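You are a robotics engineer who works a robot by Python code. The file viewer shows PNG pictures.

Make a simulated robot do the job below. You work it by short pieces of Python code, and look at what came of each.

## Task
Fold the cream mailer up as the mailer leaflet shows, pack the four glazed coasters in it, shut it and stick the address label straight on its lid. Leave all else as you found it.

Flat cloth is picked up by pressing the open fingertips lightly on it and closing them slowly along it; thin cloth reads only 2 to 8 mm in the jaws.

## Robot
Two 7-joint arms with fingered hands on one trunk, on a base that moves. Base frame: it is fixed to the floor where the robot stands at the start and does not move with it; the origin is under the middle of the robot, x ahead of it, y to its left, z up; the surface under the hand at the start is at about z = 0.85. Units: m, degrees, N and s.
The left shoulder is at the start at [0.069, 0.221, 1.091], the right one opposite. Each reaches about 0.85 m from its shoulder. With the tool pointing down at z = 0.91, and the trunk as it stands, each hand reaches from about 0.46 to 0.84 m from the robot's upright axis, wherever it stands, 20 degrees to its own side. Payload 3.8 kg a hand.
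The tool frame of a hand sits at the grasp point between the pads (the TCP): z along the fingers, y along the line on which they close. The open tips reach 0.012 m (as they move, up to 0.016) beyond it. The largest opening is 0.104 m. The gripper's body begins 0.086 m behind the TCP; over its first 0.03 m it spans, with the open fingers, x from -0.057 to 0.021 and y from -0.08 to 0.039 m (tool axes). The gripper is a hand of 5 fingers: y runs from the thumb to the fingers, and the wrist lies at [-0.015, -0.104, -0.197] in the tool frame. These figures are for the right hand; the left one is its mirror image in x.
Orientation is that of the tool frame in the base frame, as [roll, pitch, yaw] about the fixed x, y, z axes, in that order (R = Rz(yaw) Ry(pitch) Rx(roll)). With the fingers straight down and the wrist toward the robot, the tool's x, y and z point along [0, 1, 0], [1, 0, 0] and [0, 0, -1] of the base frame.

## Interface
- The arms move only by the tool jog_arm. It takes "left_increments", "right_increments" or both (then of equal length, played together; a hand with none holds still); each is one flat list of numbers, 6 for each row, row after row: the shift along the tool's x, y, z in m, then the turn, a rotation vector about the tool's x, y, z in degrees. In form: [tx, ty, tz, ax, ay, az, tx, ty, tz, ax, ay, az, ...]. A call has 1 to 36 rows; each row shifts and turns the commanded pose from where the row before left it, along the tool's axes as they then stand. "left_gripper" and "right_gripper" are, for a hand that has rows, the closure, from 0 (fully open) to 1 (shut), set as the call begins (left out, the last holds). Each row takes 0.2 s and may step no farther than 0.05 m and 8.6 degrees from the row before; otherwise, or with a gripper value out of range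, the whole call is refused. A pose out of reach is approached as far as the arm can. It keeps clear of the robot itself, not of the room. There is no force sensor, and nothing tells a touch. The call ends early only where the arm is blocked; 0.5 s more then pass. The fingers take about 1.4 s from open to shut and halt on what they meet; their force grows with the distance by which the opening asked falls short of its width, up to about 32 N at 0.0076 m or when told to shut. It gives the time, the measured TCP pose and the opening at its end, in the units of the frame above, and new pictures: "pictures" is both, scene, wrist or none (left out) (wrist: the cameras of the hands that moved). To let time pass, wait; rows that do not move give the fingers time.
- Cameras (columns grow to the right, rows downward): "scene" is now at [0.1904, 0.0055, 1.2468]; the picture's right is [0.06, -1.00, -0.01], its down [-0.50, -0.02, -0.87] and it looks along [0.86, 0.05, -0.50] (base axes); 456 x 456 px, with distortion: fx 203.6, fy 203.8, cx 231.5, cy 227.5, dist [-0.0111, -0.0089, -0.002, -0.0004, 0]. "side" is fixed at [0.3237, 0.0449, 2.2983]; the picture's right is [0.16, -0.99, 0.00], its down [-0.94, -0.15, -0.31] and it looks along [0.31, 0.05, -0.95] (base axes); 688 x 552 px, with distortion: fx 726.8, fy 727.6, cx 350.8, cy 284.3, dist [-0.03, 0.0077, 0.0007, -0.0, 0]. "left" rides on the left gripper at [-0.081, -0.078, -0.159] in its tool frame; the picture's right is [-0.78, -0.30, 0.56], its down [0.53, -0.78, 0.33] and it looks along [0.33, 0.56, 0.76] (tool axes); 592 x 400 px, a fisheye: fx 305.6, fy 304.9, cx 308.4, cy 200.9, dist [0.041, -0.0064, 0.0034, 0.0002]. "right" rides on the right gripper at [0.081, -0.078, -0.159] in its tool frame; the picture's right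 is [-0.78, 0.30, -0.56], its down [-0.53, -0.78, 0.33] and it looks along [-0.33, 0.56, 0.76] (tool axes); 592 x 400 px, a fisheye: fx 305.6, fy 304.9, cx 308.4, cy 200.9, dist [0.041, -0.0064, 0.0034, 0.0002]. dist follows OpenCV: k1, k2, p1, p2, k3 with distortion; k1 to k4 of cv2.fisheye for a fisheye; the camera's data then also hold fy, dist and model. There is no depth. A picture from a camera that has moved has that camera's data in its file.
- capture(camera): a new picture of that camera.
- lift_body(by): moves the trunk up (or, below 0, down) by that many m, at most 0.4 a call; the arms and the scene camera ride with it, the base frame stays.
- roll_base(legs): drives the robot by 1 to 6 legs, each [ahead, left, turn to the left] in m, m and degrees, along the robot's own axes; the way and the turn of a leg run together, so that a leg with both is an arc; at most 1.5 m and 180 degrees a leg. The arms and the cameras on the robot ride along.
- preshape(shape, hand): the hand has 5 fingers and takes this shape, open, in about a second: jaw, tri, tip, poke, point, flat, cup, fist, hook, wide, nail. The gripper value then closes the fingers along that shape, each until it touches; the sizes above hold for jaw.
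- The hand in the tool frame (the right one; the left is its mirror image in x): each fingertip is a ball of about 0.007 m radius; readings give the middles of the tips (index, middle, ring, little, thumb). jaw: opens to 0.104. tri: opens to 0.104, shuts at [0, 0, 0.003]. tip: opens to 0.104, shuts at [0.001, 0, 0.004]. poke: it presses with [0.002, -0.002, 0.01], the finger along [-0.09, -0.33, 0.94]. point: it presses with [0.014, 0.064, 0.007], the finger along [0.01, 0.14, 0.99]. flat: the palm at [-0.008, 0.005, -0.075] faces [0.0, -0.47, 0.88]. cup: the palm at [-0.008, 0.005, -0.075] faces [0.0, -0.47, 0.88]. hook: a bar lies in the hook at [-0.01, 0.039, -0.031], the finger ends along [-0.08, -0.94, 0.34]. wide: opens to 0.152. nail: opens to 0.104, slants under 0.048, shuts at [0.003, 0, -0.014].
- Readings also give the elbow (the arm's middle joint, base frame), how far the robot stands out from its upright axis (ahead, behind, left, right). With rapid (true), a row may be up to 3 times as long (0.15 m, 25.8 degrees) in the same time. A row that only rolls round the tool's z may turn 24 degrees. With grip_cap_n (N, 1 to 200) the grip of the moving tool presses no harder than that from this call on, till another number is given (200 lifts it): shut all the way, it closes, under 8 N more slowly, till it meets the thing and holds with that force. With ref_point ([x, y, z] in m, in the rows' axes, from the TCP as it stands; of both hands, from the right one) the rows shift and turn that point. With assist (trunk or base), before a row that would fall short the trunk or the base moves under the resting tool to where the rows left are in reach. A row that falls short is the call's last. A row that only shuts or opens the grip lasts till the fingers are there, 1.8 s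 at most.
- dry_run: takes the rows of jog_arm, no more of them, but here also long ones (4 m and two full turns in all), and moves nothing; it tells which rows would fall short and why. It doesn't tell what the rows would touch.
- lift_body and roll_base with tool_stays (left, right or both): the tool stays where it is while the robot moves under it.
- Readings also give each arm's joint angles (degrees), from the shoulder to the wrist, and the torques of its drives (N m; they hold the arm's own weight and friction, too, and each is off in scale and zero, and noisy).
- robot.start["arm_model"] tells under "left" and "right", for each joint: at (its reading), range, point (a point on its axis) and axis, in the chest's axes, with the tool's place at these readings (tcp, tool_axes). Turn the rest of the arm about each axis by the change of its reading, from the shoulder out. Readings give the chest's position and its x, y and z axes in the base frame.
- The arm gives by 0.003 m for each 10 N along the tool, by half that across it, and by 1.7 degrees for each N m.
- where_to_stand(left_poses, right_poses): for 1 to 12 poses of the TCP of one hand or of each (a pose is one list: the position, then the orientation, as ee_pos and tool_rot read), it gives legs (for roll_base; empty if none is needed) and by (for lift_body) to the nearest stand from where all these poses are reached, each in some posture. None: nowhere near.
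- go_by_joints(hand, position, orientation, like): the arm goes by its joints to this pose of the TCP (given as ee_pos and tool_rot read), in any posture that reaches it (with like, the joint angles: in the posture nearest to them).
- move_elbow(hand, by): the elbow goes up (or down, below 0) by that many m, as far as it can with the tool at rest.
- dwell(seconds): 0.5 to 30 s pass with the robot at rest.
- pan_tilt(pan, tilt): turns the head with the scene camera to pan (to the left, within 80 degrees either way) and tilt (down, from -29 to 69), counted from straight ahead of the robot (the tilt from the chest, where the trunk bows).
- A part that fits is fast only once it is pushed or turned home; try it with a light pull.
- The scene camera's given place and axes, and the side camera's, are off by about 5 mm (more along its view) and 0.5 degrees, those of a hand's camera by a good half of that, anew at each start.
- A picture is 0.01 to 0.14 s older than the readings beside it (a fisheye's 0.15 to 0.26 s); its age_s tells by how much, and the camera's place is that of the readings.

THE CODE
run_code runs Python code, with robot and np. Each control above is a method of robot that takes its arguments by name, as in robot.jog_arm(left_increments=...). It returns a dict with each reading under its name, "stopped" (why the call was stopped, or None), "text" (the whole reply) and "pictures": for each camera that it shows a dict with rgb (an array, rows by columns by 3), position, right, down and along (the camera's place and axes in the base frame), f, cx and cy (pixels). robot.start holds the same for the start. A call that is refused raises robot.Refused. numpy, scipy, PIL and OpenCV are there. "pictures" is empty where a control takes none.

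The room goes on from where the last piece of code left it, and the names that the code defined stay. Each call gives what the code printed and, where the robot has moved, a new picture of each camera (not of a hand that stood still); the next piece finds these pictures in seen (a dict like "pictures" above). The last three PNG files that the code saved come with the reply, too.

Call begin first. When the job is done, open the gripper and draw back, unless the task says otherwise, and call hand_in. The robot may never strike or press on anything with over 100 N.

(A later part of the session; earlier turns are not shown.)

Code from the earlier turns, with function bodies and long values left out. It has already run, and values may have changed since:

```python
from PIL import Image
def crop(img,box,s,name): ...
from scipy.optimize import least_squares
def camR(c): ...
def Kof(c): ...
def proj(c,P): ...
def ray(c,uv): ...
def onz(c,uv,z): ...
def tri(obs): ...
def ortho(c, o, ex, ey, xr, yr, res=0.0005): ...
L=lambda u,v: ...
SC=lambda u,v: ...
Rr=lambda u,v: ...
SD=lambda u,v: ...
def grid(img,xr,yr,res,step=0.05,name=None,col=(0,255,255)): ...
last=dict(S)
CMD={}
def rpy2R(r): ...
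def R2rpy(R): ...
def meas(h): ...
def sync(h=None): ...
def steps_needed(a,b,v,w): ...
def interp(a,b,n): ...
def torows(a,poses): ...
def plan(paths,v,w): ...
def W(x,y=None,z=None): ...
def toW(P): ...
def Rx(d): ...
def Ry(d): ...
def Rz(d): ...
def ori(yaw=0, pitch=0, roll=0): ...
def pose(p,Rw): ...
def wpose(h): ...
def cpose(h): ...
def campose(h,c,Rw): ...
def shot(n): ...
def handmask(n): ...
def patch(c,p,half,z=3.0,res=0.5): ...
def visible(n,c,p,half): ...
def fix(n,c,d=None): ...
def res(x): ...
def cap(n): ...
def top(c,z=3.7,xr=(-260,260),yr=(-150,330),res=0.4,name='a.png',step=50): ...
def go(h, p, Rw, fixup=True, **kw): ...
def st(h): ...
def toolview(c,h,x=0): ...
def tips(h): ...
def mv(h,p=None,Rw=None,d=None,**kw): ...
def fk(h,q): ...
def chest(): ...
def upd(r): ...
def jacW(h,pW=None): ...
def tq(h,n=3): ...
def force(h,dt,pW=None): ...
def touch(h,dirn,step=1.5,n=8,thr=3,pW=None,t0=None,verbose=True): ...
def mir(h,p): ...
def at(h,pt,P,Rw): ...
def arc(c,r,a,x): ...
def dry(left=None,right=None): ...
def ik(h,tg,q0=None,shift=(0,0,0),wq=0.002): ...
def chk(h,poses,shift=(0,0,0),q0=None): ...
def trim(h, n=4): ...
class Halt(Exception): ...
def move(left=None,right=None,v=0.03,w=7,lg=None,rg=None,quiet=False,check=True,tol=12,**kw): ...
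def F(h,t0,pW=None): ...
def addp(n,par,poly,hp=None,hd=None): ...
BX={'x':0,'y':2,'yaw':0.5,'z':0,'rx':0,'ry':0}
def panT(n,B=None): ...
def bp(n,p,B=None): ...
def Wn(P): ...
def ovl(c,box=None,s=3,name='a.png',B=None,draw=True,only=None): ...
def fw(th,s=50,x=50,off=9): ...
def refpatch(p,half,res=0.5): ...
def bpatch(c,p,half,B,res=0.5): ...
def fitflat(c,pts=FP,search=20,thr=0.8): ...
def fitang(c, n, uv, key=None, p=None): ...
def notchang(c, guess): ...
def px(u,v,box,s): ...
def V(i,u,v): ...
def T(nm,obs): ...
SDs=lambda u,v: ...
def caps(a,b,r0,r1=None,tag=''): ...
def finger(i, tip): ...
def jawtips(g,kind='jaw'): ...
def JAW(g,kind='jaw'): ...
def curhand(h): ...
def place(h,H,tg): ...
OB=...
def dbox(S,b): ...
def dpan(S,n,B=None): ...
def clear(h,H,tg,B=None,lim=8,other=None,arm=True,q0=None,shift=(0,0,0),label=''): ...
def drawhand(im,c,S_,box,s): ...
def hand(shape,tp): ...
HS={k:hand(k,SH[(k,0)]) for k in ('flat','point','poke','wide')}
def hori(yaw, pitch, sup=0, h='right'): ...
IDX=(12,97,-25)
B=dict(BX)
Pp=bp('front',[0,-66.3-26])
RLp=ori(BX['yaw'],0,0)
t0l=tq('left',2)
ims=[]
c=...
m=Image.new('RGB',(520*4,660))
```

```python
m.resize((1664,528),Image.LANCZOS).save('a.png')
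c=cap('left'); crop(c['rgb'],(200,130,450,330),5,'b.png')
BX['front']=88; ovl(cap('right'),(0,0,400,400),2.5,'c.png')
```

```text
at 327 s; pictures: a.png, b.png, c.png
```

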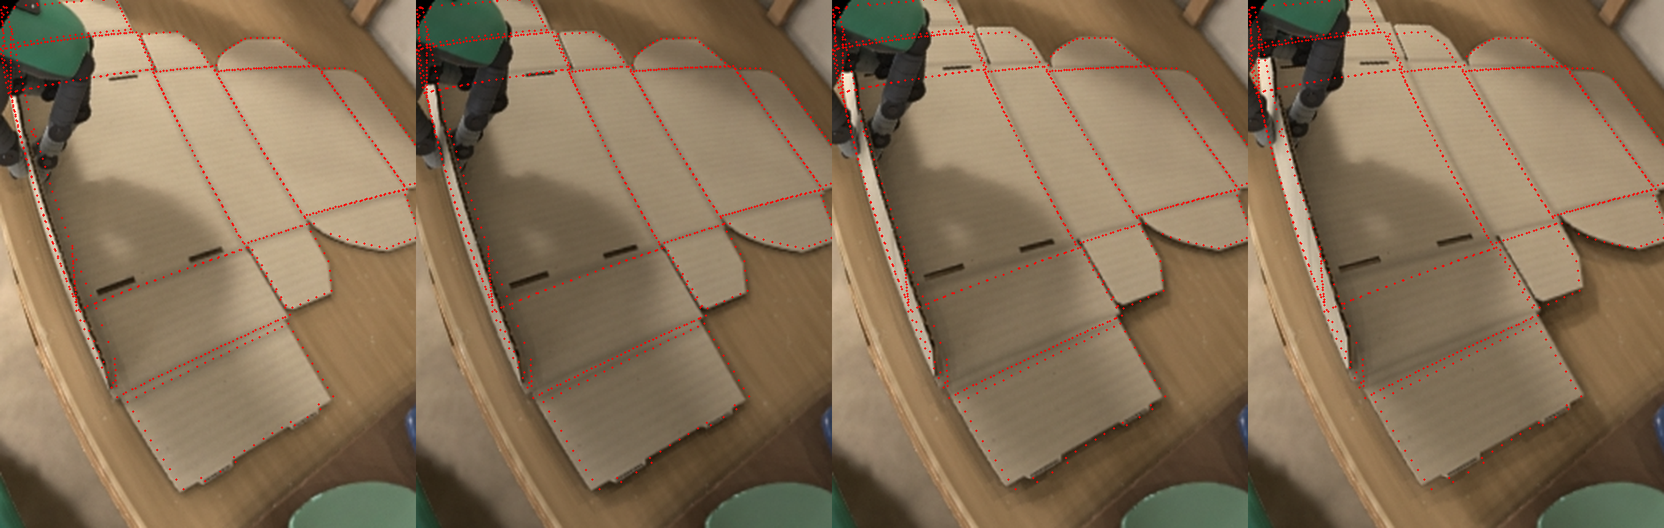

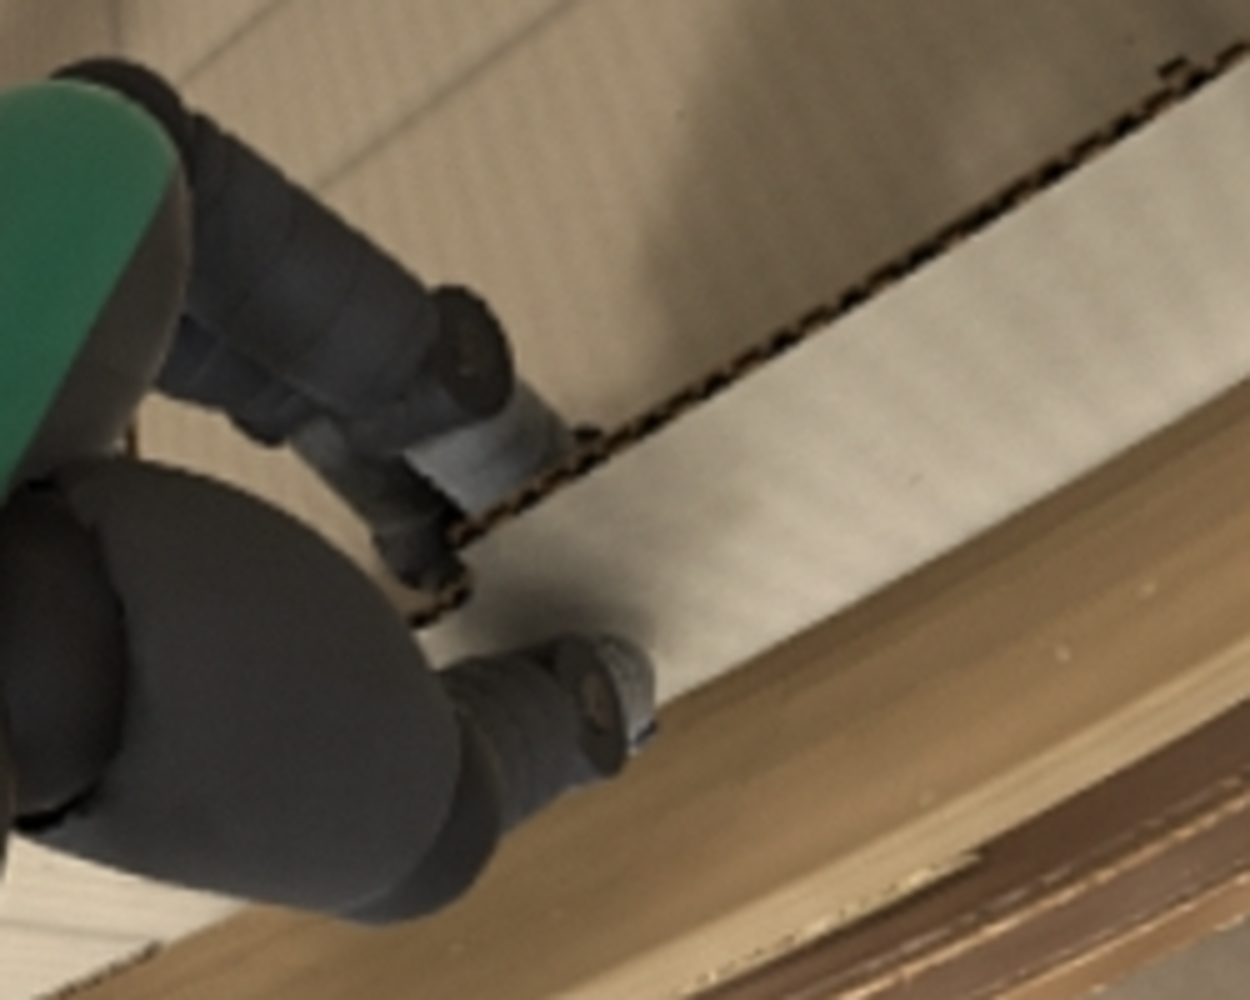

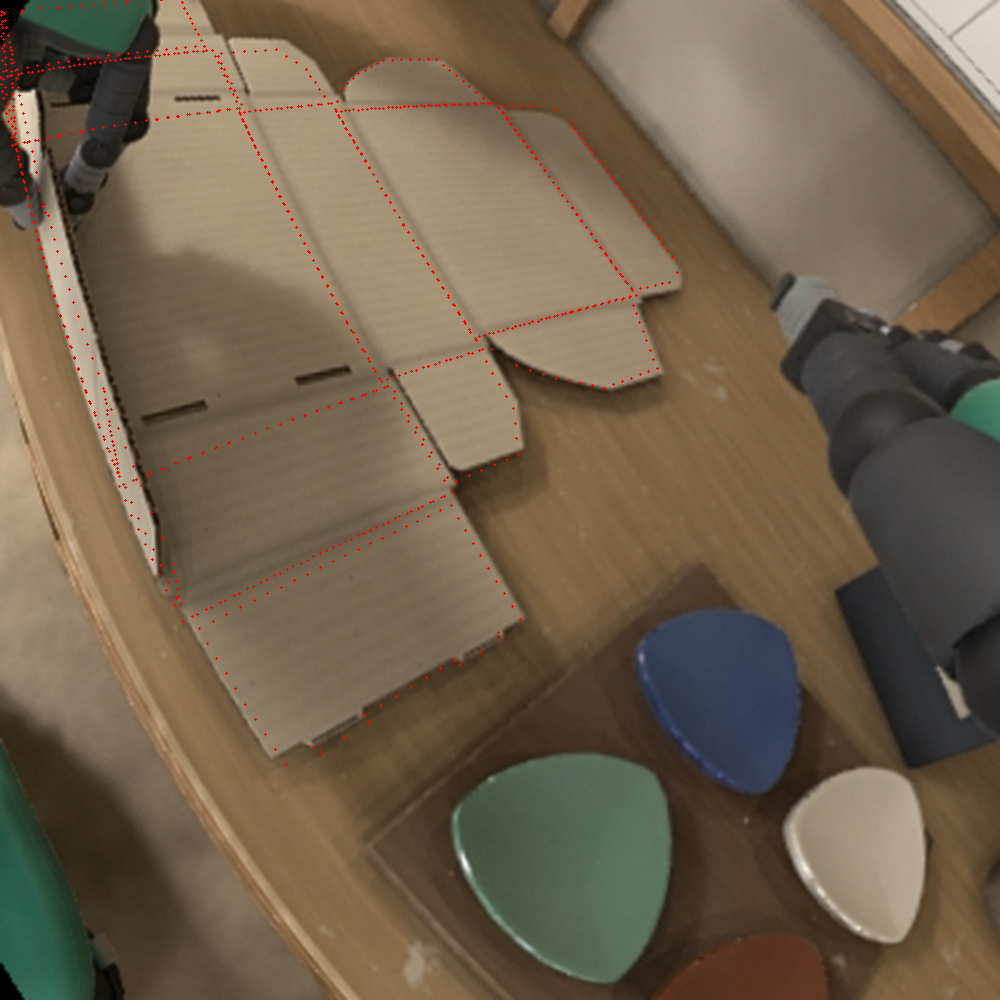

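```python
mv('left',d=[0,4,45],v=0.008); robot.dwell(seconds=0.5); st('left'); print(np.round(tips('left'),1))
cR_=cap('right'); cS=cap('side'); cL=cap('left')
ovl(cR_,(0,0,300,340),3.5,'a.png',draw=False); ovl(cS,(140,195,420,455),4,'b.png',draw=False)
```

```text
left at [  6.8 -87.6 103.8] dev [-0.8  0.2 -0.2] [-0.5  0.1  0.2] w 0.0004 q [58.3, 33.9, -57.5, 133.1, 31.6, -109.6, 71.6]
[[ 15.8 -84.9  99.9]
 [ -3.4 -83.  100.5]
 [-18.3 -91.7 170.4]
 [-29.6 -93.2 174.2]
 [  5.8 -96.5 102.3]]
at 329 s; pictures: scene, left, side, a.png, b.png
```

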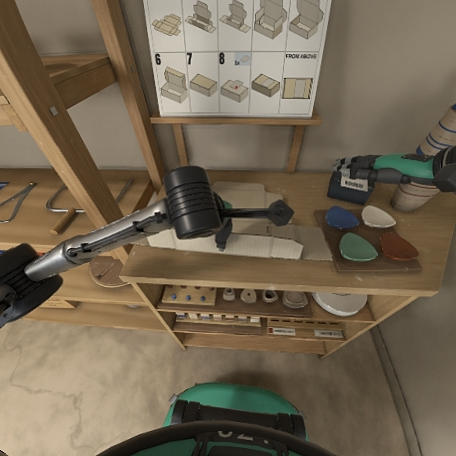

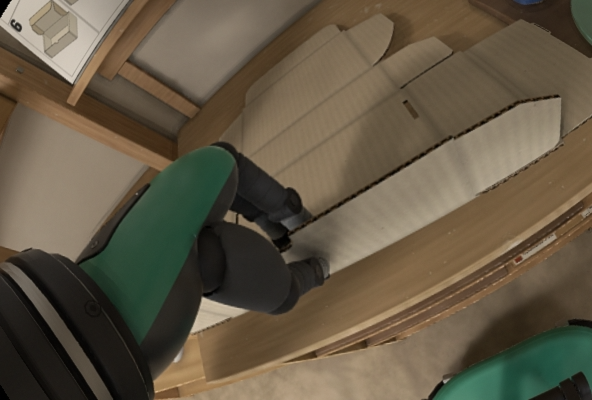

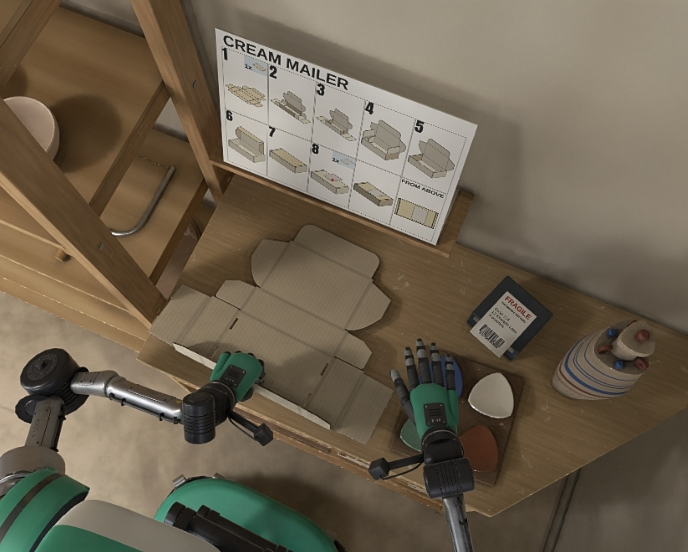

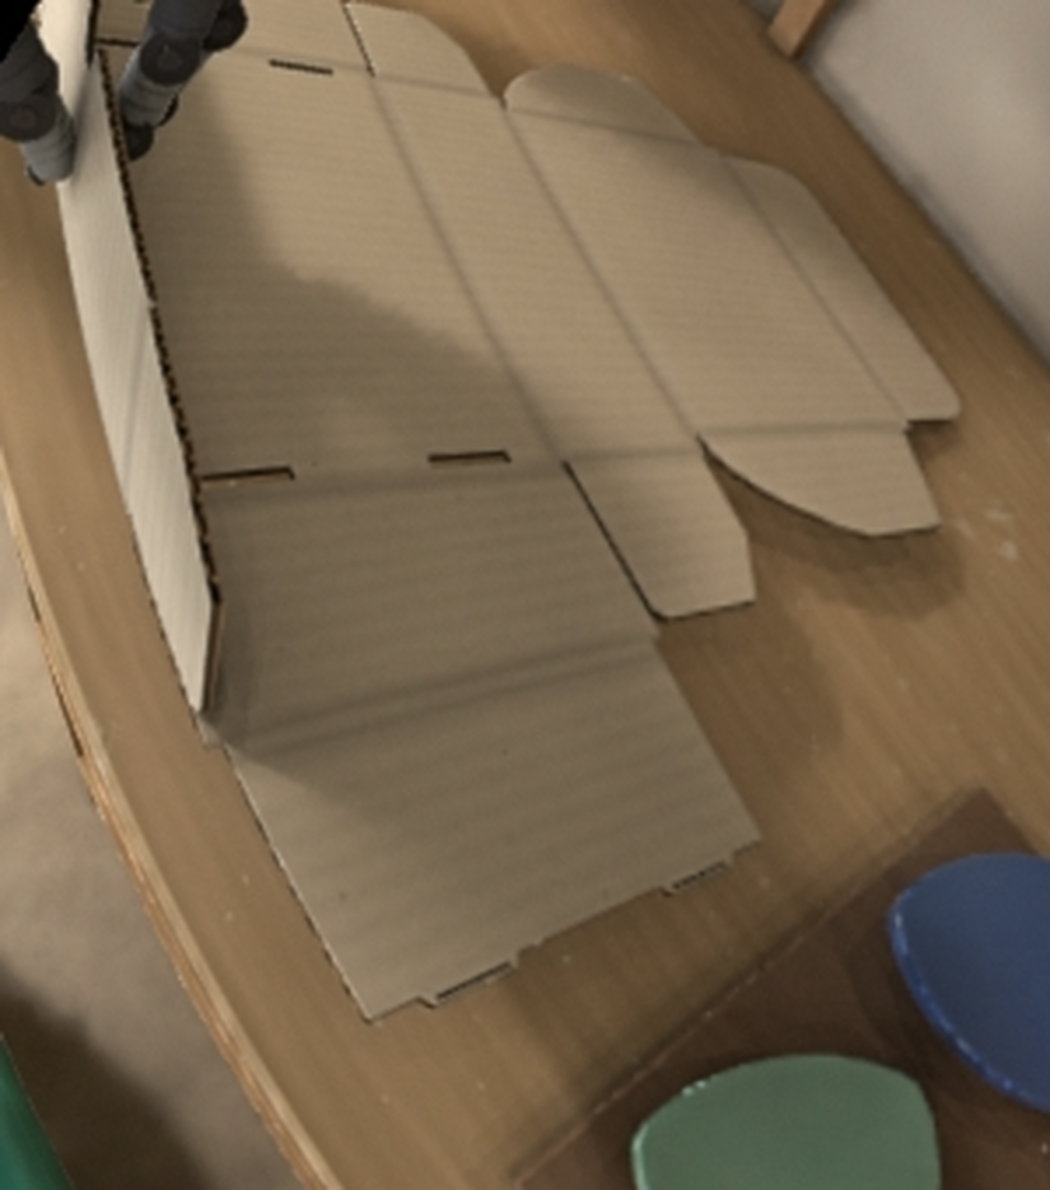

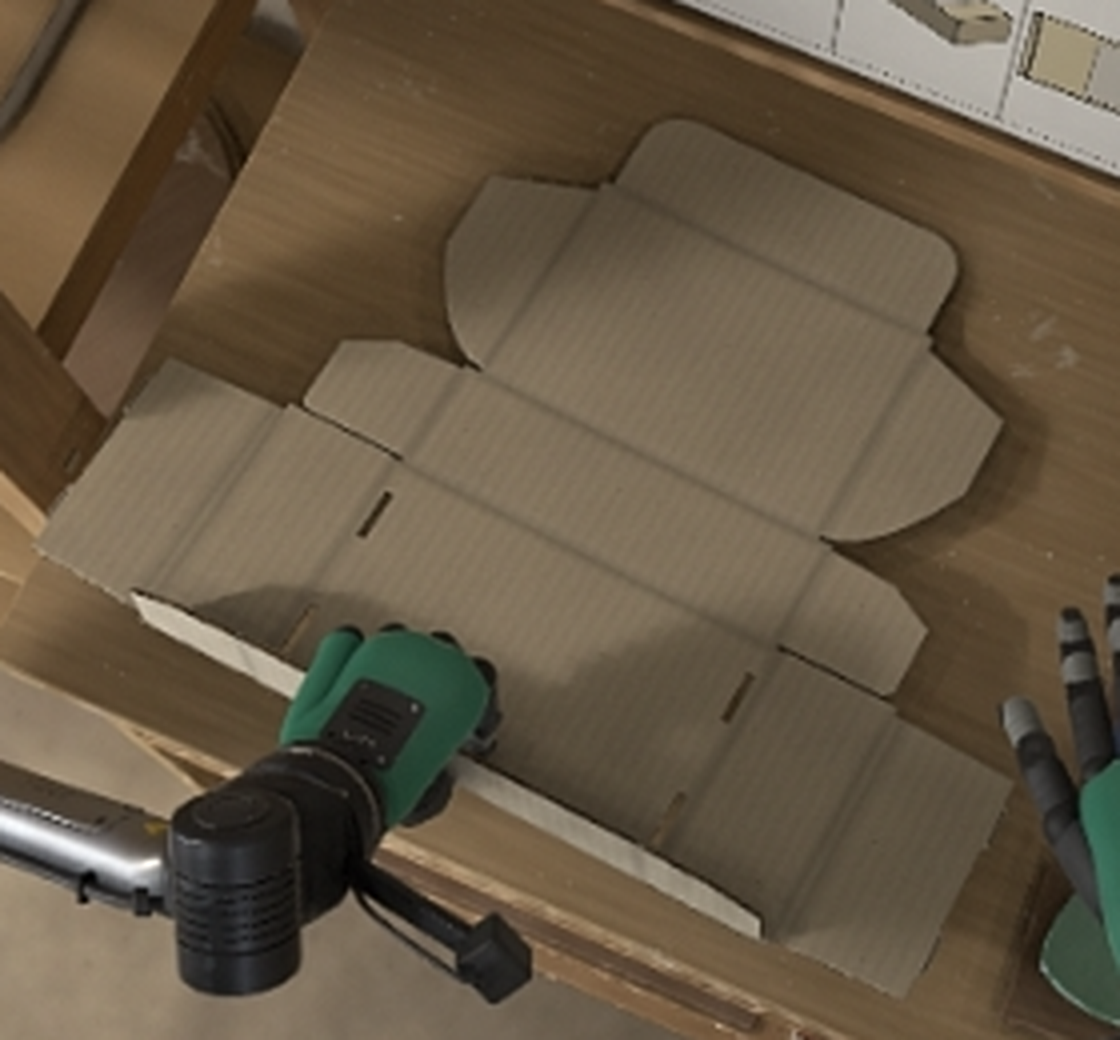

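```python
def fitpts(obs,keys,B=None,prior=0.02,show=True):
    B=B if B is not None else BX; x0=np.array([B[k] for k in keys],float)
    def f(x):
        B2=dict(B); B2.update(zip(keys,x)); r=[]
        for c,n,p,uv in obs:
            P=W(bp(n,p,B2)); r+=list((proj(c,P)[0]-uv)*np.linalg.norm(P-c['position'])/c['f']*1000)
        return np.r_[r,(x-x0)*prior]
    s=least_squares(f,x0,loss='soft_l1',f_scale=1.5); B.update(zip(keys,[float(v) for v in s.x]))
    if show: print({k:round(B[k],1) for k in keys},'res',np.round(np.linalg.norm(s.fun[:2*len(obs)].reshape(-1,2),axis=1),1))
    return B
r_=lambda u,v:px(u,v,(0,0),3.5); s_=lambda u,v:px(u,v,(140,195),4)
obs=[(cR_,'floor',(101.7,35.2),r_(470,457)),(cR_,'floor',(-101.7,35.2),r_(301,67)),(cR_,'inR',(239.5,61),r_(762,840)),(cR_,'inR',(239.5,-61),r_(372,1020)),(cR_,'wingR',(150.5,234),r_(940,525)),(cR_,'earBR',(167.5,112),r_(754,600)),(cR_,'lid',(96,131),r_(700,436)),(cR_,'lid',(-96,131),r_(505,103)),(cR_,'lid',(94,259),r_(905,422)),
(cS,'floor',(101.7,35.2),s_(738,697)),(cS,'floor',(-101.7,35.2),s_(375,514)),(cS,'floor',(101.7,-35.2),s_(668,820)),(cS,'inR',(239.5,61),s_(1012,778)),(cS,'inR',(239.5,-61),s_(903,996)),(cS,'inL',(-239.5,61),s_(171,357)),(cS,'inL',(-239.5,-61),s_(38,551)),(cS,'wingR',(150.5,234),s_(1002,421)),(cS,'wingL',(-150.5,234),s_(490,177)),(cS,'earBR',(167.5,112),s_(927,631)),(cS,'lid',(96,131),s_(822,539)),(cS,'lid',(-96,131),s_(478,368)),(cS,'lid',(94,259),s_(930,334))]
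BL_=dict(BX); BL_.update(z=60,rx=-10)
fitpts(obs,['x','y','z','yaw','rx','ry','sideR','sideL','back','lid'],BL_)
for n,p in [('earBR',(167.5,112)),('wingR',(135,162)),('wingR',(150,234)),('tuck',(80,317)),('inR',(239.5,61)),('inR',(239.5,-61)),('inL',(-239.5,-61))]: print(n,np.round(bp(n,p,BL_)))
```

```text
{'x': 6.5, 'y': -27.3, 'z': 60.3, 'yaw': -2.0, 'rx': -11.4, 'ry': -0.7, 'sideR': 0.6, 'sideL': -2.5, 'back': 0.3, 'lid': 0.5} res [1.1 1.  1.1 0.4 0.3 0.7 1.9 2.8 0.4 0.5 0.4 0.5 1.9 1.9 2.  3.8 0.2 1.5 0.9 3.6 2.3 3. ]
earBR [178.  77.  44.]
wingR [147. 127.  34.]
wingR [164. 198.  21.]
tuck [ 97. 281.   5.]
inR [248.  25.  56.]
inR [244. -94.  80.]
inL [-235.  -81.   67.]
at 329 s; pictures: none, as the robot has not moved
```

```python
B=dict(BL_); B.update(rx=-18.6,z=60.3+38,y=-27.3+9)
print(np.round(bp('front',[0,-66.3-24],BL_)),np.round(bp('front',[0,-66.3-24],B)),np.round(bp('tuck',[0,317],BL_)),np.round(bp('tuck',[0,317],B)))
tl=pose([7.6,-75,149],ori(1.5,-3,0)); clear('left',JAW(1,'tri'),tl,B)
OL=place('left',JAW(1,'tri'),tl); q=None
for P,yw,pt in [([235,150,130],45,10),([225,140,45],62,8),([190,135,22],68,8),([140,130,16],70,8),([88,128,16],70,8)]:
    q=clear('right',HS['flat'],at('right',IDX,P,hori(yw,pt,0)),B,q0=q,other=OL,lim=12)
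```

```text
[  4. -88. 100.] [  4. -74. 145.] [ 17. 284.   4.] [ 17. 283.   3.]
 l [8, -75, 149] q[65, 31, -53, 128, 41, -114, 70] front/r -8
 r [308, 94, 89] q[48, 47, -27, 89, 78, -67, -28] 
 r [312, 107, 7] q[52, 38, -29, 67, 85, -73, -59] TRAY/r 6; DISP/l -2
 r [280, 111, -16] q[54, 32, -32, 61, 84, -74, -65] TABLE/m 8; TRAY/l -1; DISP/palm 8
 r [231, 110, -22] q[54, 29, -34, 63, 82, -72, -62] TABLE/m 2; TRAY/t 13; wingR/r 9
 r [179, 108, -22] q[54, 25, -37, 65, 79, -69, -57] TABLE/m 2; TRAY/wrist 20; lid/r 10; earBR/t -2; inR/cam 4; wingR/l -10
at 329 s; pictures: none, as the robot has not moved
```

```python
OB['tray']=((265,-75,0),(495,165,15)); OB['coast']=((283,-60,0),(490,152,39)); OB['disp']=((322,184,0),(400,335,79)); OB['disp2']=((380,163,0),(475,330,79))
q=None
PATH=[([185,150,150],55,5),([185,150,70],62,2),([183,148,24],64,0),([150,140,17],66,5),([115,135,16],68,10),([90,132,16],70,13)]
for P,yw,pt in PATH:
    q=clear('right',HS['flat'],at('right',IDX,P,hori(yw,pt,0)),B,q0=q,other=OL,lim=12)
```

```text
r [269, 106, 117] q[60, 39, -32, 80, 78, -78, -34] 
 r [275, 115, 42] q[59, 34, -35, 69, 78, -77, -48] 
 r [275, 116, -1] q[58, 32, -37, 63, 77, -75, -54] TABLE/m 8; COAST/l 27
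 r [241, 113, -16] q[55, 30, -36, 65, 79, -71, -56] TABLE/m 2; COAST/palm 25; wingR/r 10
 r [204, 112, -25] q[52, 27, -35, 65, 81, -68, -59] TABLE/m 2; COAST/wrist 15; earBR/t 12; wingR/r -1
 r [178, 113, -30] q[52, 24, -34, 63, 83, -67, -62] TABLE/m 2; COAST/wrist 9; lid/r 11; earBR/palm 7; inR/cam -6; wingR/l -7
at 329 s; pictures: none, as the robot has not moved
```

```python
PATH=[([185,150,150],55,5),([185,150,70],62,2),([183,148,24],66,0),([150,140,17],70,5),([115,136,16],73,10),([92,134,16],74,12)]
for P,yw,pt in PATH[2:]:
    q=clear('right',HS['flat'],at('right',IDX,P,hori(yw,pt,0)),B,q0=q,other=OL,lim=12)
move(left=tl,v=0.008)
move(right=[at('right',IDX,P,hori(yw,pt,0)) for P,yw,pt in PATH[:2]]); trim('right',3)
ovl(cap('side'),(140,195,480,455),3.5,'b.png',B); ovl(cap('right'),(0,0,592,400),2,'a.png',B)
```

```text
r [276, 120, -1] q[60, 31, -37, 60, 78, -76, -57] TABLE/m 8
 r [243, 119, -16] q[58, 28, -36, 59, 81, -74, -62] TABLE/m 2; COAST/palm 25; wingR/r 9
 r [206, 121, -25] q[57, 24, -35, 56, 83, -72, -67] TABLE/m 2; COAST/wrist 15; wingR/l -3
 r [182, 121, -29] q[56, 22, -35, 55, 84, -71, -68] TABLE/m 2; COAST/wrist 11; lid/r 9; earBR/t 10; inR/cam 4; wingR/l -10
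left at [  6.5 -75.5 147.9] dev [-1.1 -0.5 -1.1] [-0.2  0.1  0.2] w 0.0004 q [71.7, 34.2, -58.8, 128.3, 46.4, -110.2, 74.3]
right at [274.9 116.   38.4] dev [-0.6  0.5 -3.2] [-0.4 -0.  -0.2] w 0.0002 q [59.8, 34.7, -36.5, 68.3, 79.0, -76.3, -48.0]
right trim [-1.2 -0.7 -0.8] [-0.3 -0.1 -0.3]
at 335 s; pictures: scene, right, left, side, b.png, a.png
```

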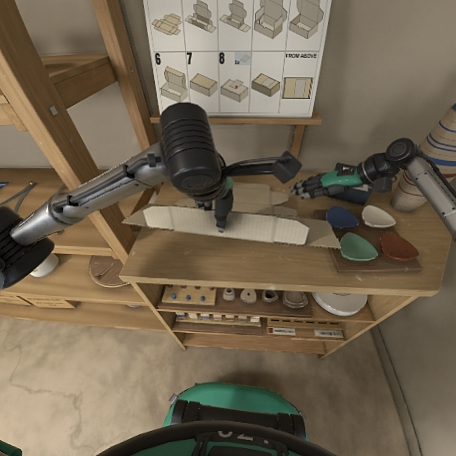

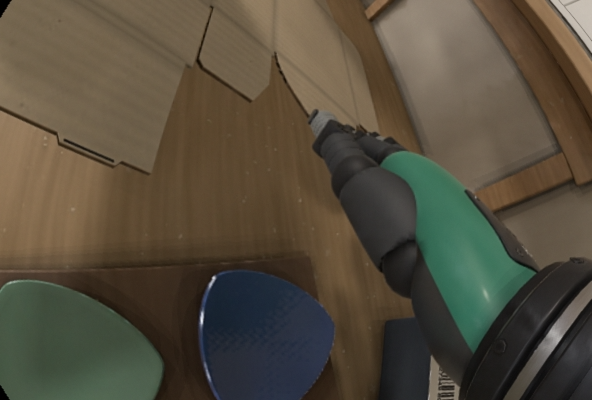

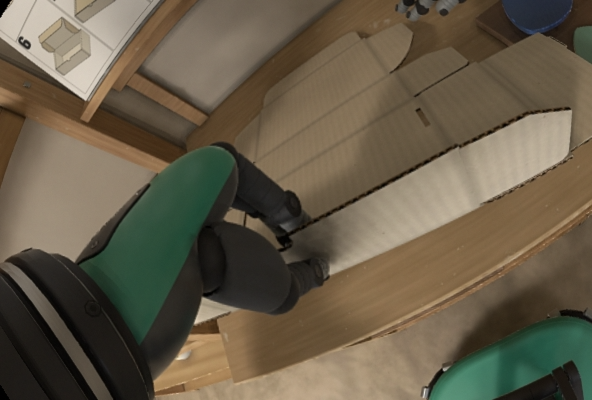

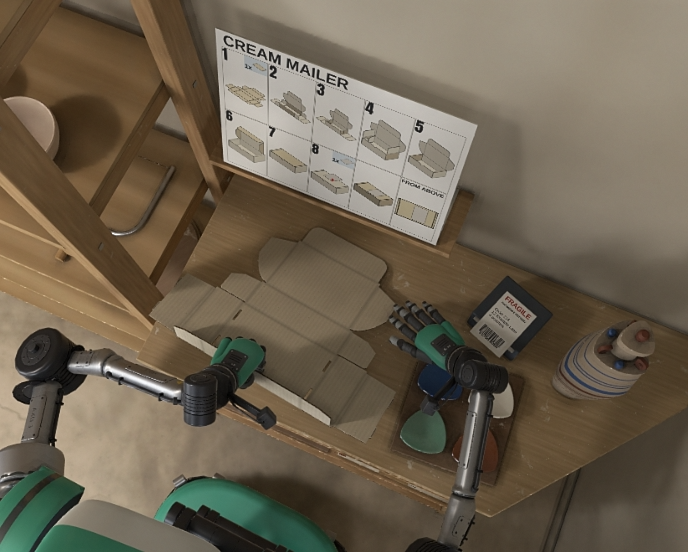

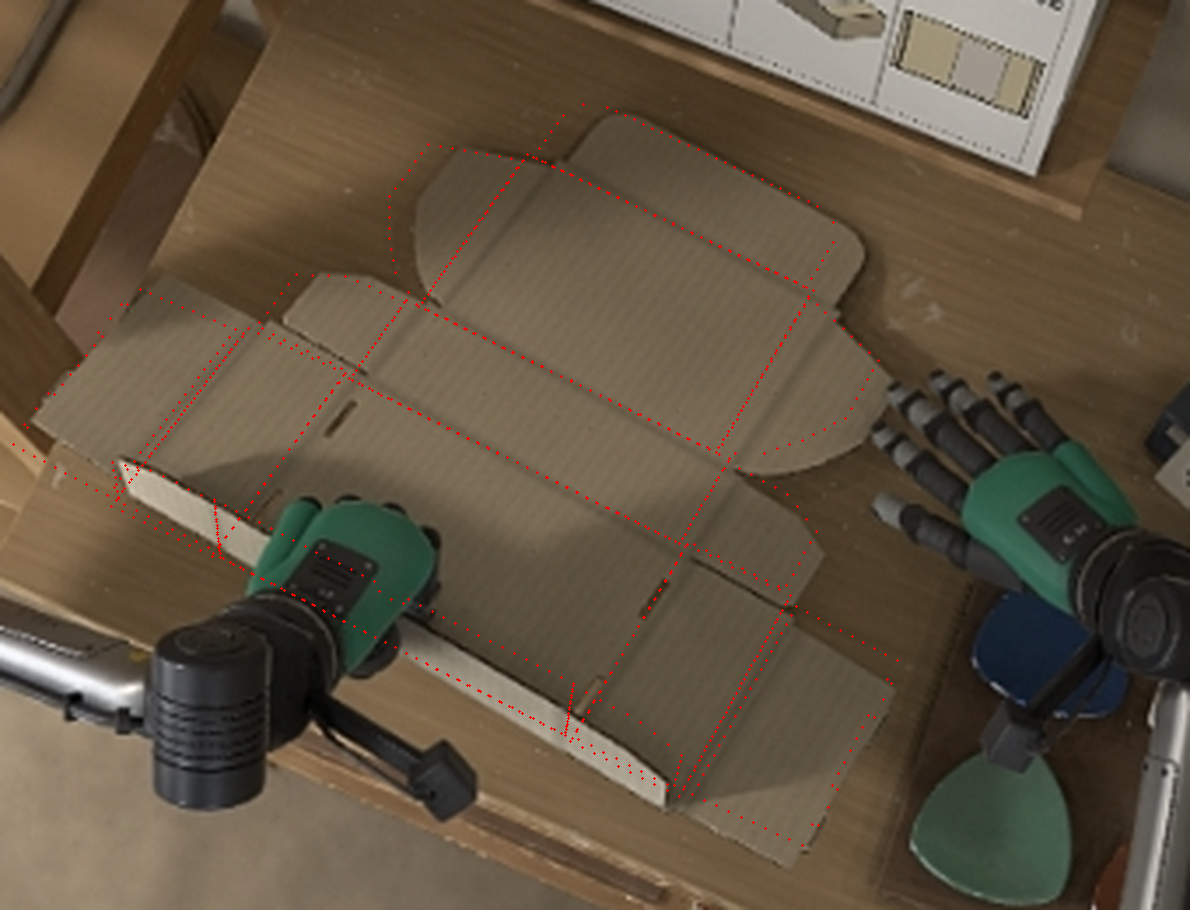

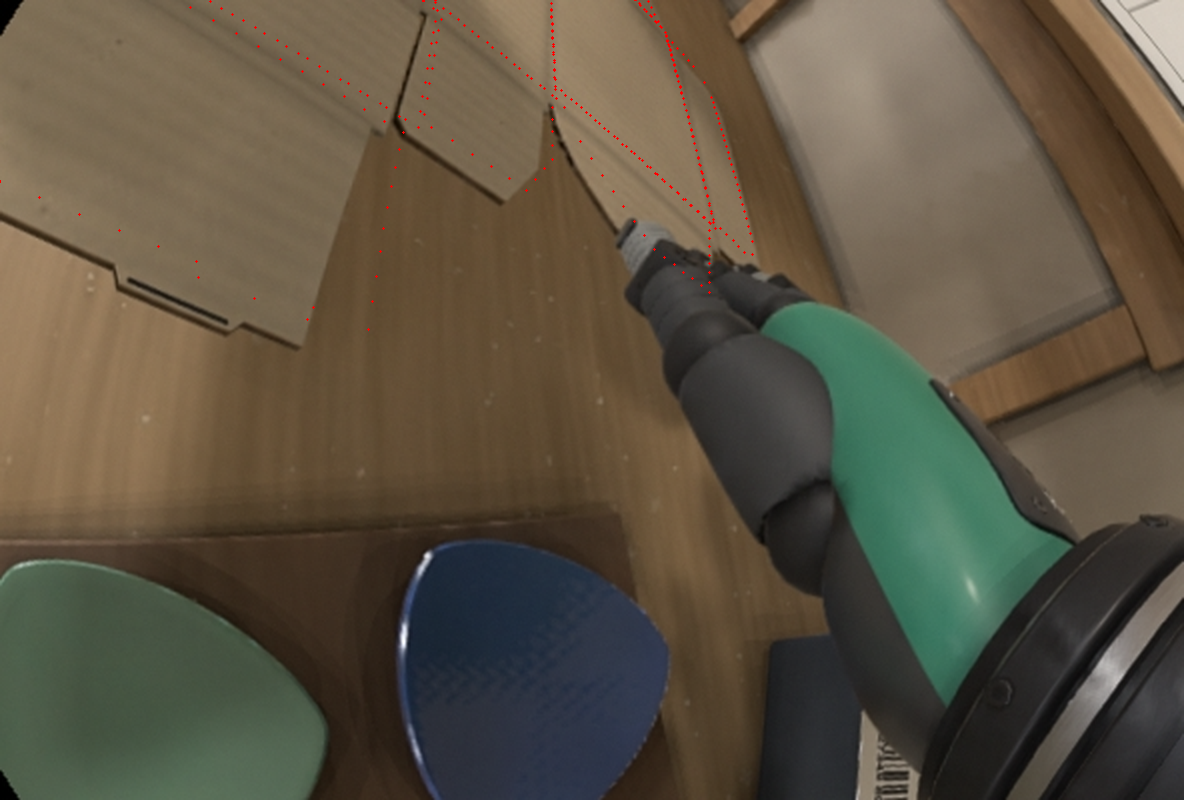

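```python
mv('left',Rw=ori(8,-3,0),w=1.5); robot.dwell(seconds=0.5)
cR_=cap('right'); cS=cap('side')
ovl(cS,(140,195,480,455),3.5,'b.png',B); ovl(cR_,(0,0,592,400),2,'a.png',B)
```

```text
at 337 s; pictures: scene, left, side, b.png, a.png
```

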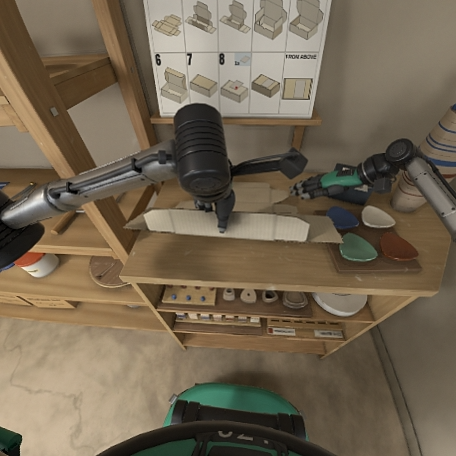

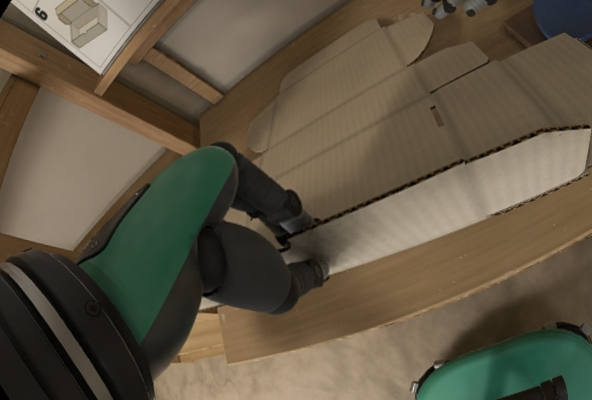

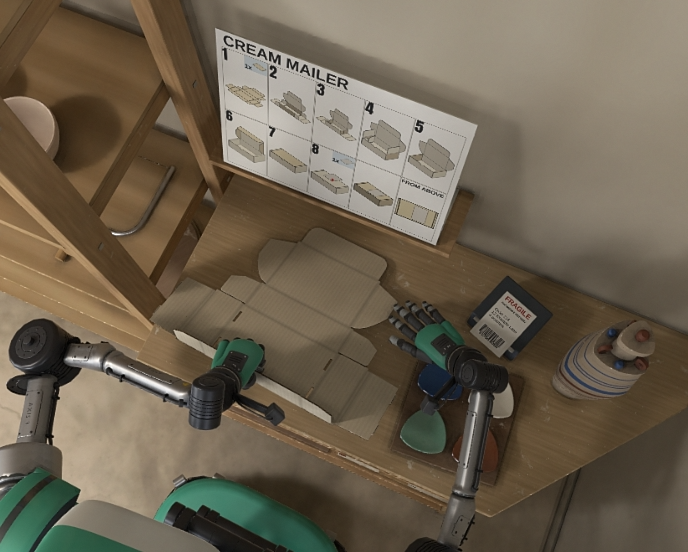

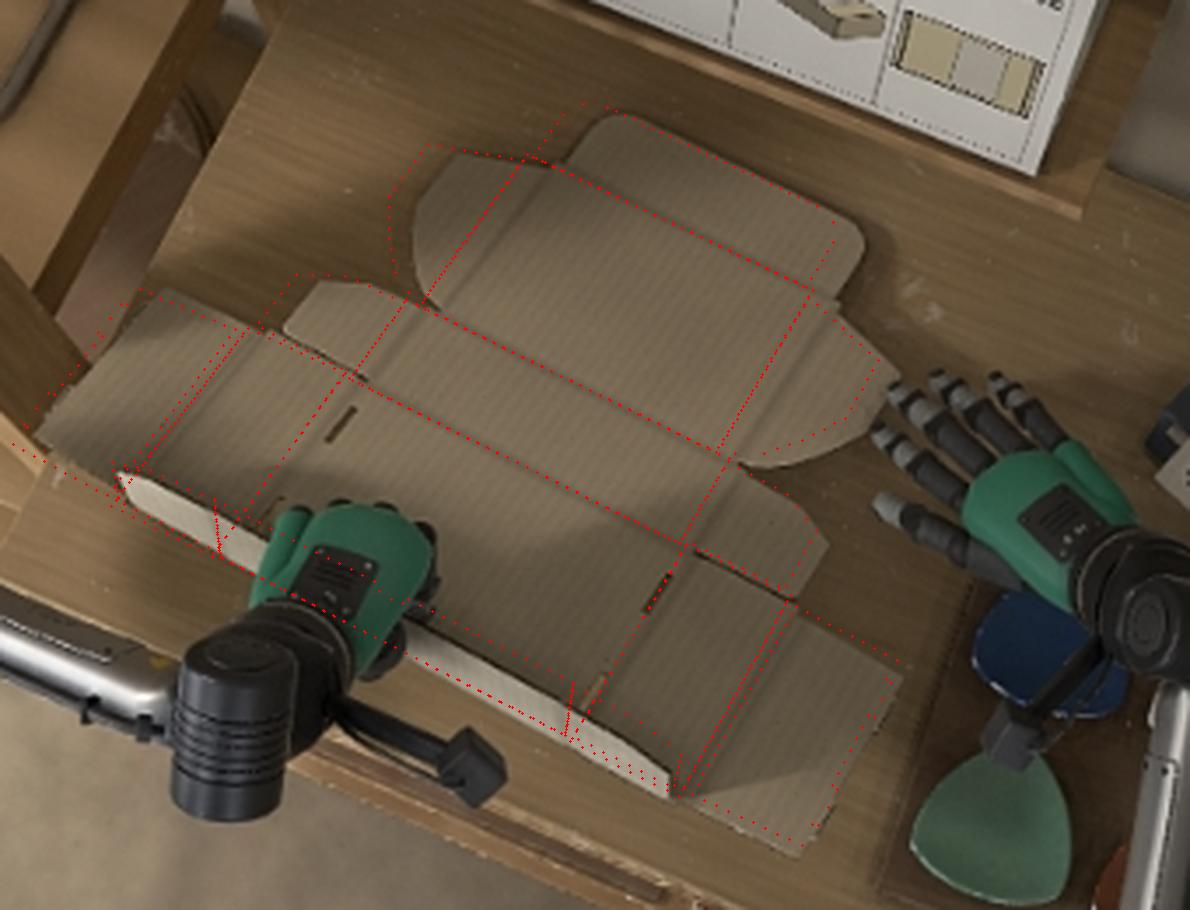

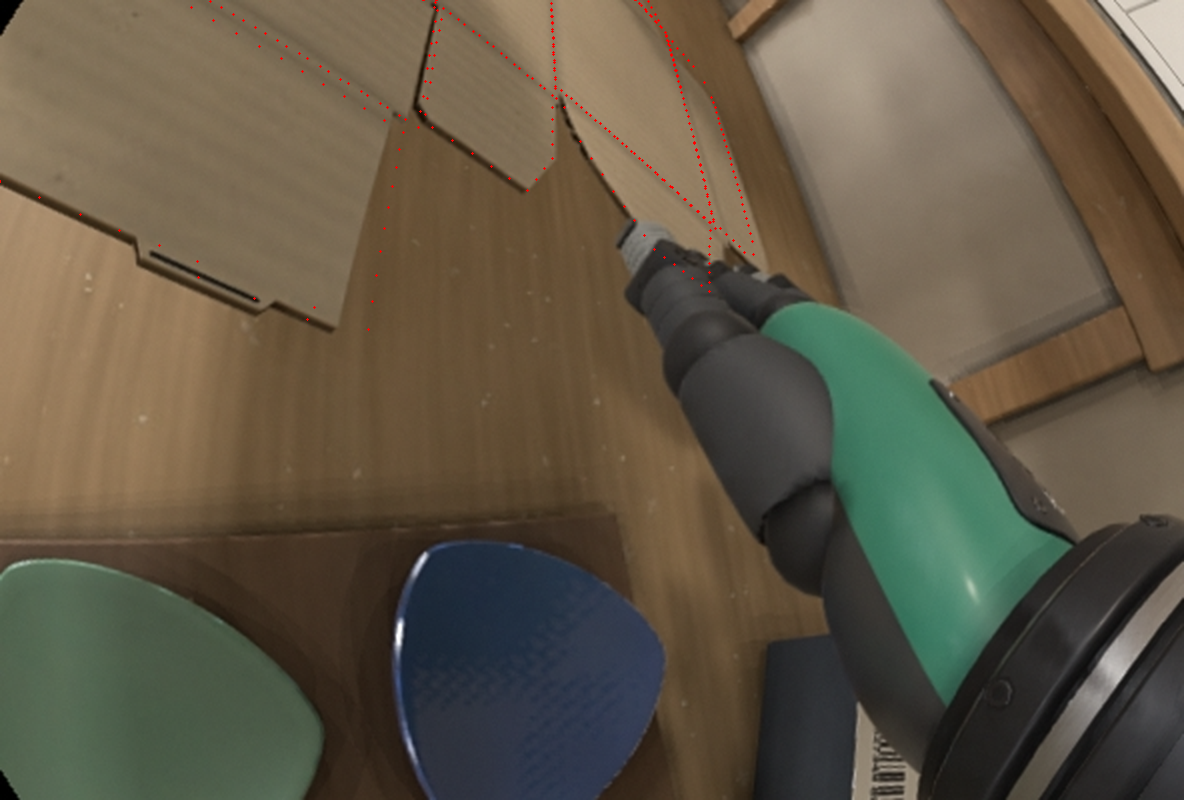

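```python
r_=lambda u,v:px(u,v,(0,0),2); s_=lambda u,v:px(u,v,(140,195),3.5)
obs=[(cR_,'inR',(239.5,61),r_(335,328)),(cR_,'earBR',(167.5,112),r_(528,190)),(cR_,'lid',(96,131),r_(560,95)),
(cS,'floor',(101.7,35.2),s_(657,594)),(cS,'floor',(-101.7,35.2),s_(341,425)),(cS,'floor',(101.7,-35.2),s_(594,695)),(cS,'inR',(239.5,61),s_(902,678)),(cS,'inR',(239.5,-61),s_(800,858)),(cS,'inL',(-239.5,61),s_(160,288)),(cS,'inL',(-239.5,-61),s_(36,440)),(cS,'wingR',(150.5,234),s_(902,379)),(cS,'wingL',(-150.5,234),s_(457,152)),(cS,'earBR',(167.5,112),s_(829,545)),(cS,'lid',(96,131),s_(738,463)),(cS,'lid',(-96,131),s_(438,309)),(cS,'lid',(94,259),s_(837,308))]
fitpts(obs,['x','y','z','yaw','rx','ry','sideR','sideL','back','lid'],B)
OL=place('left',JAW(1,'tri'),CMD['left']); q=None
PATH=[([200,146,70],62,2),([198,144,24],66,-2),([165,136,17],70,3),([130,132,16],72,8),([100,130,16],73,11)]
for P,yw,pt in PATH:
    q=clear('right',HS['flat'],at('right',IDX,P,hori(yw,pt,0)),B,q0=q,other=OL,lim=12)
```

```text
{'x': 12.6, 'y': -18.7, 'z': 99.6, 'yaw': -4.8, 'rx': -18.2, 'ry': -3.2, 'sideR': 1.0, 'sideL': -2.5, 'back': 1.0, 'lid': -1.7} res [0.4 1.2 1.5 0.6 0.8 1.2 2.1 1.2 3.1 2.3 1.1 1.3 0.9 2.6 2.7 2.2]
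 r [290, 111, 42] q[59, 37, -35, 69, 80, -77, -49] 
 r [292, 115, 2] q[61, 33, -39, 61, 78, -77, -57] TABLE/m 8; DISP/palm 25; COAST/r 23
 r [259, 115, -13] q[58, 30, -37, 60, 81, -75, -62] TABLE/m 2; COAST/palm 23
 r [222, 115, -22] q[56, 27, -36, 59, 83, -72, -65] TABLE/m 2; COAST/wrist 21; wingR/l 1
 r [190, 115, -27] q[55, 24, -36, 59, 84, -70, -66] TABLE/m 2; COAST/wrist 12; lid/r 11; inR/cam -3; wingR/l -6
at 337 s; pictures: none, as the robot has not moved
```

```python
PATH[-1]=([102,134,16],75,11)
move(right=[at('right',IDX,P,hori(yw,pt,0)) for P,yw,pt in PATH[:3]],v=0.012)
move(right=[at('right',IDX,P,hori(yw,pt,0)) for P,yw,pt in PATH[3:]],v=0.008)
print(np.round(tips('right')))
cS=cap('side'); ovl(cS,(140,195,480,455),3.5,'b.png',B)
```

```text
right at [258.3 114.2 -13.1] dev [-0.6 -0.4 -0.1] [-0.  -0.1  0.3] w 0.0002 q [58.3, 29.7, -36.9, 59.1, 80.8, -75.3, -62.3]
right at [191.9 122.2 -26. ] dev [-0.6  0.   1. ] [ 0.1  0.3 -0. ] w 0.0002 q [57.9, 21.8, -35.2, 52.6, 84.3, -72.4, -70.2]
[[106. 134.  11.]
 [ 98. 158.  14.]
 [113. 177.  16.]
 [141. 193.  25.]
 [137.  96.  32.]]
at 341 s; pictures: scene, right, side, b.png
```

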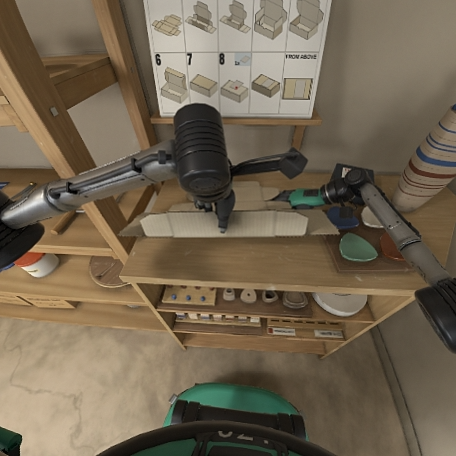

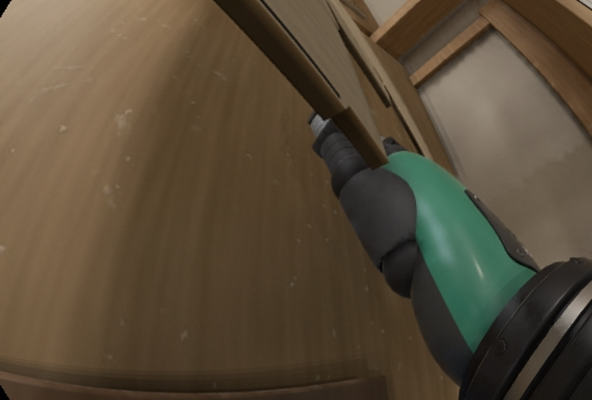

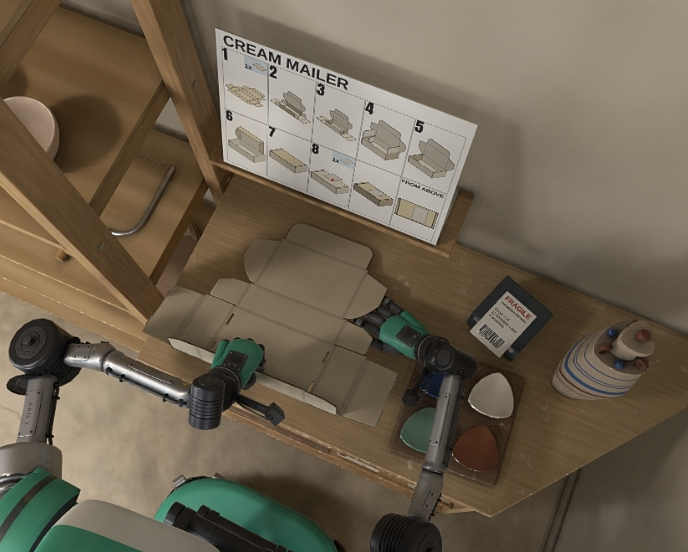

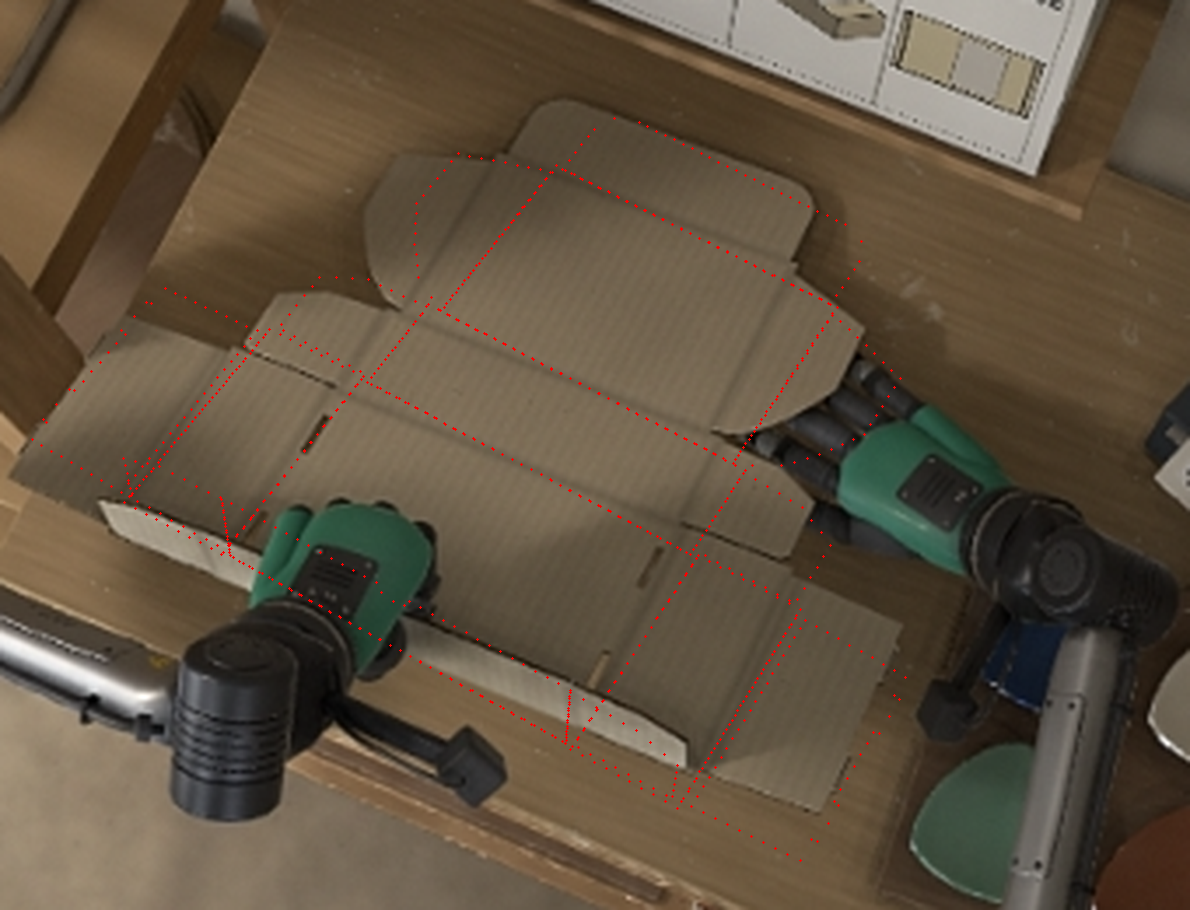

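```python
mv('left',[8,-92,85],ori(4,0,0),v=0.008,w=1.5)
cS=cap('side'); ovl(cS,(140,195,480,455),3.5,'a.png',draw=False)
mv('left',[8,-102,33],ori(2,0,0),v=0.008,w=1.5); st('left')
cS=cap('side'); B=dict(BX); B.update(x=6,y=-36,yaw=1,back=15); ovl(cS,(140,195,480,455),3.5,'b.png',B)
```

```text
left at [   7.2 -103.7   34. ] dev [-0.8 -1.7  1. ] [-0.3 -0.1  0.5] w 0.0004 q [71.2, 41.8, -83.4, 133.2, 31.7, -95.3, 88.8]
at 346 s; pictures: scene, left, side, a.png, b.png
```

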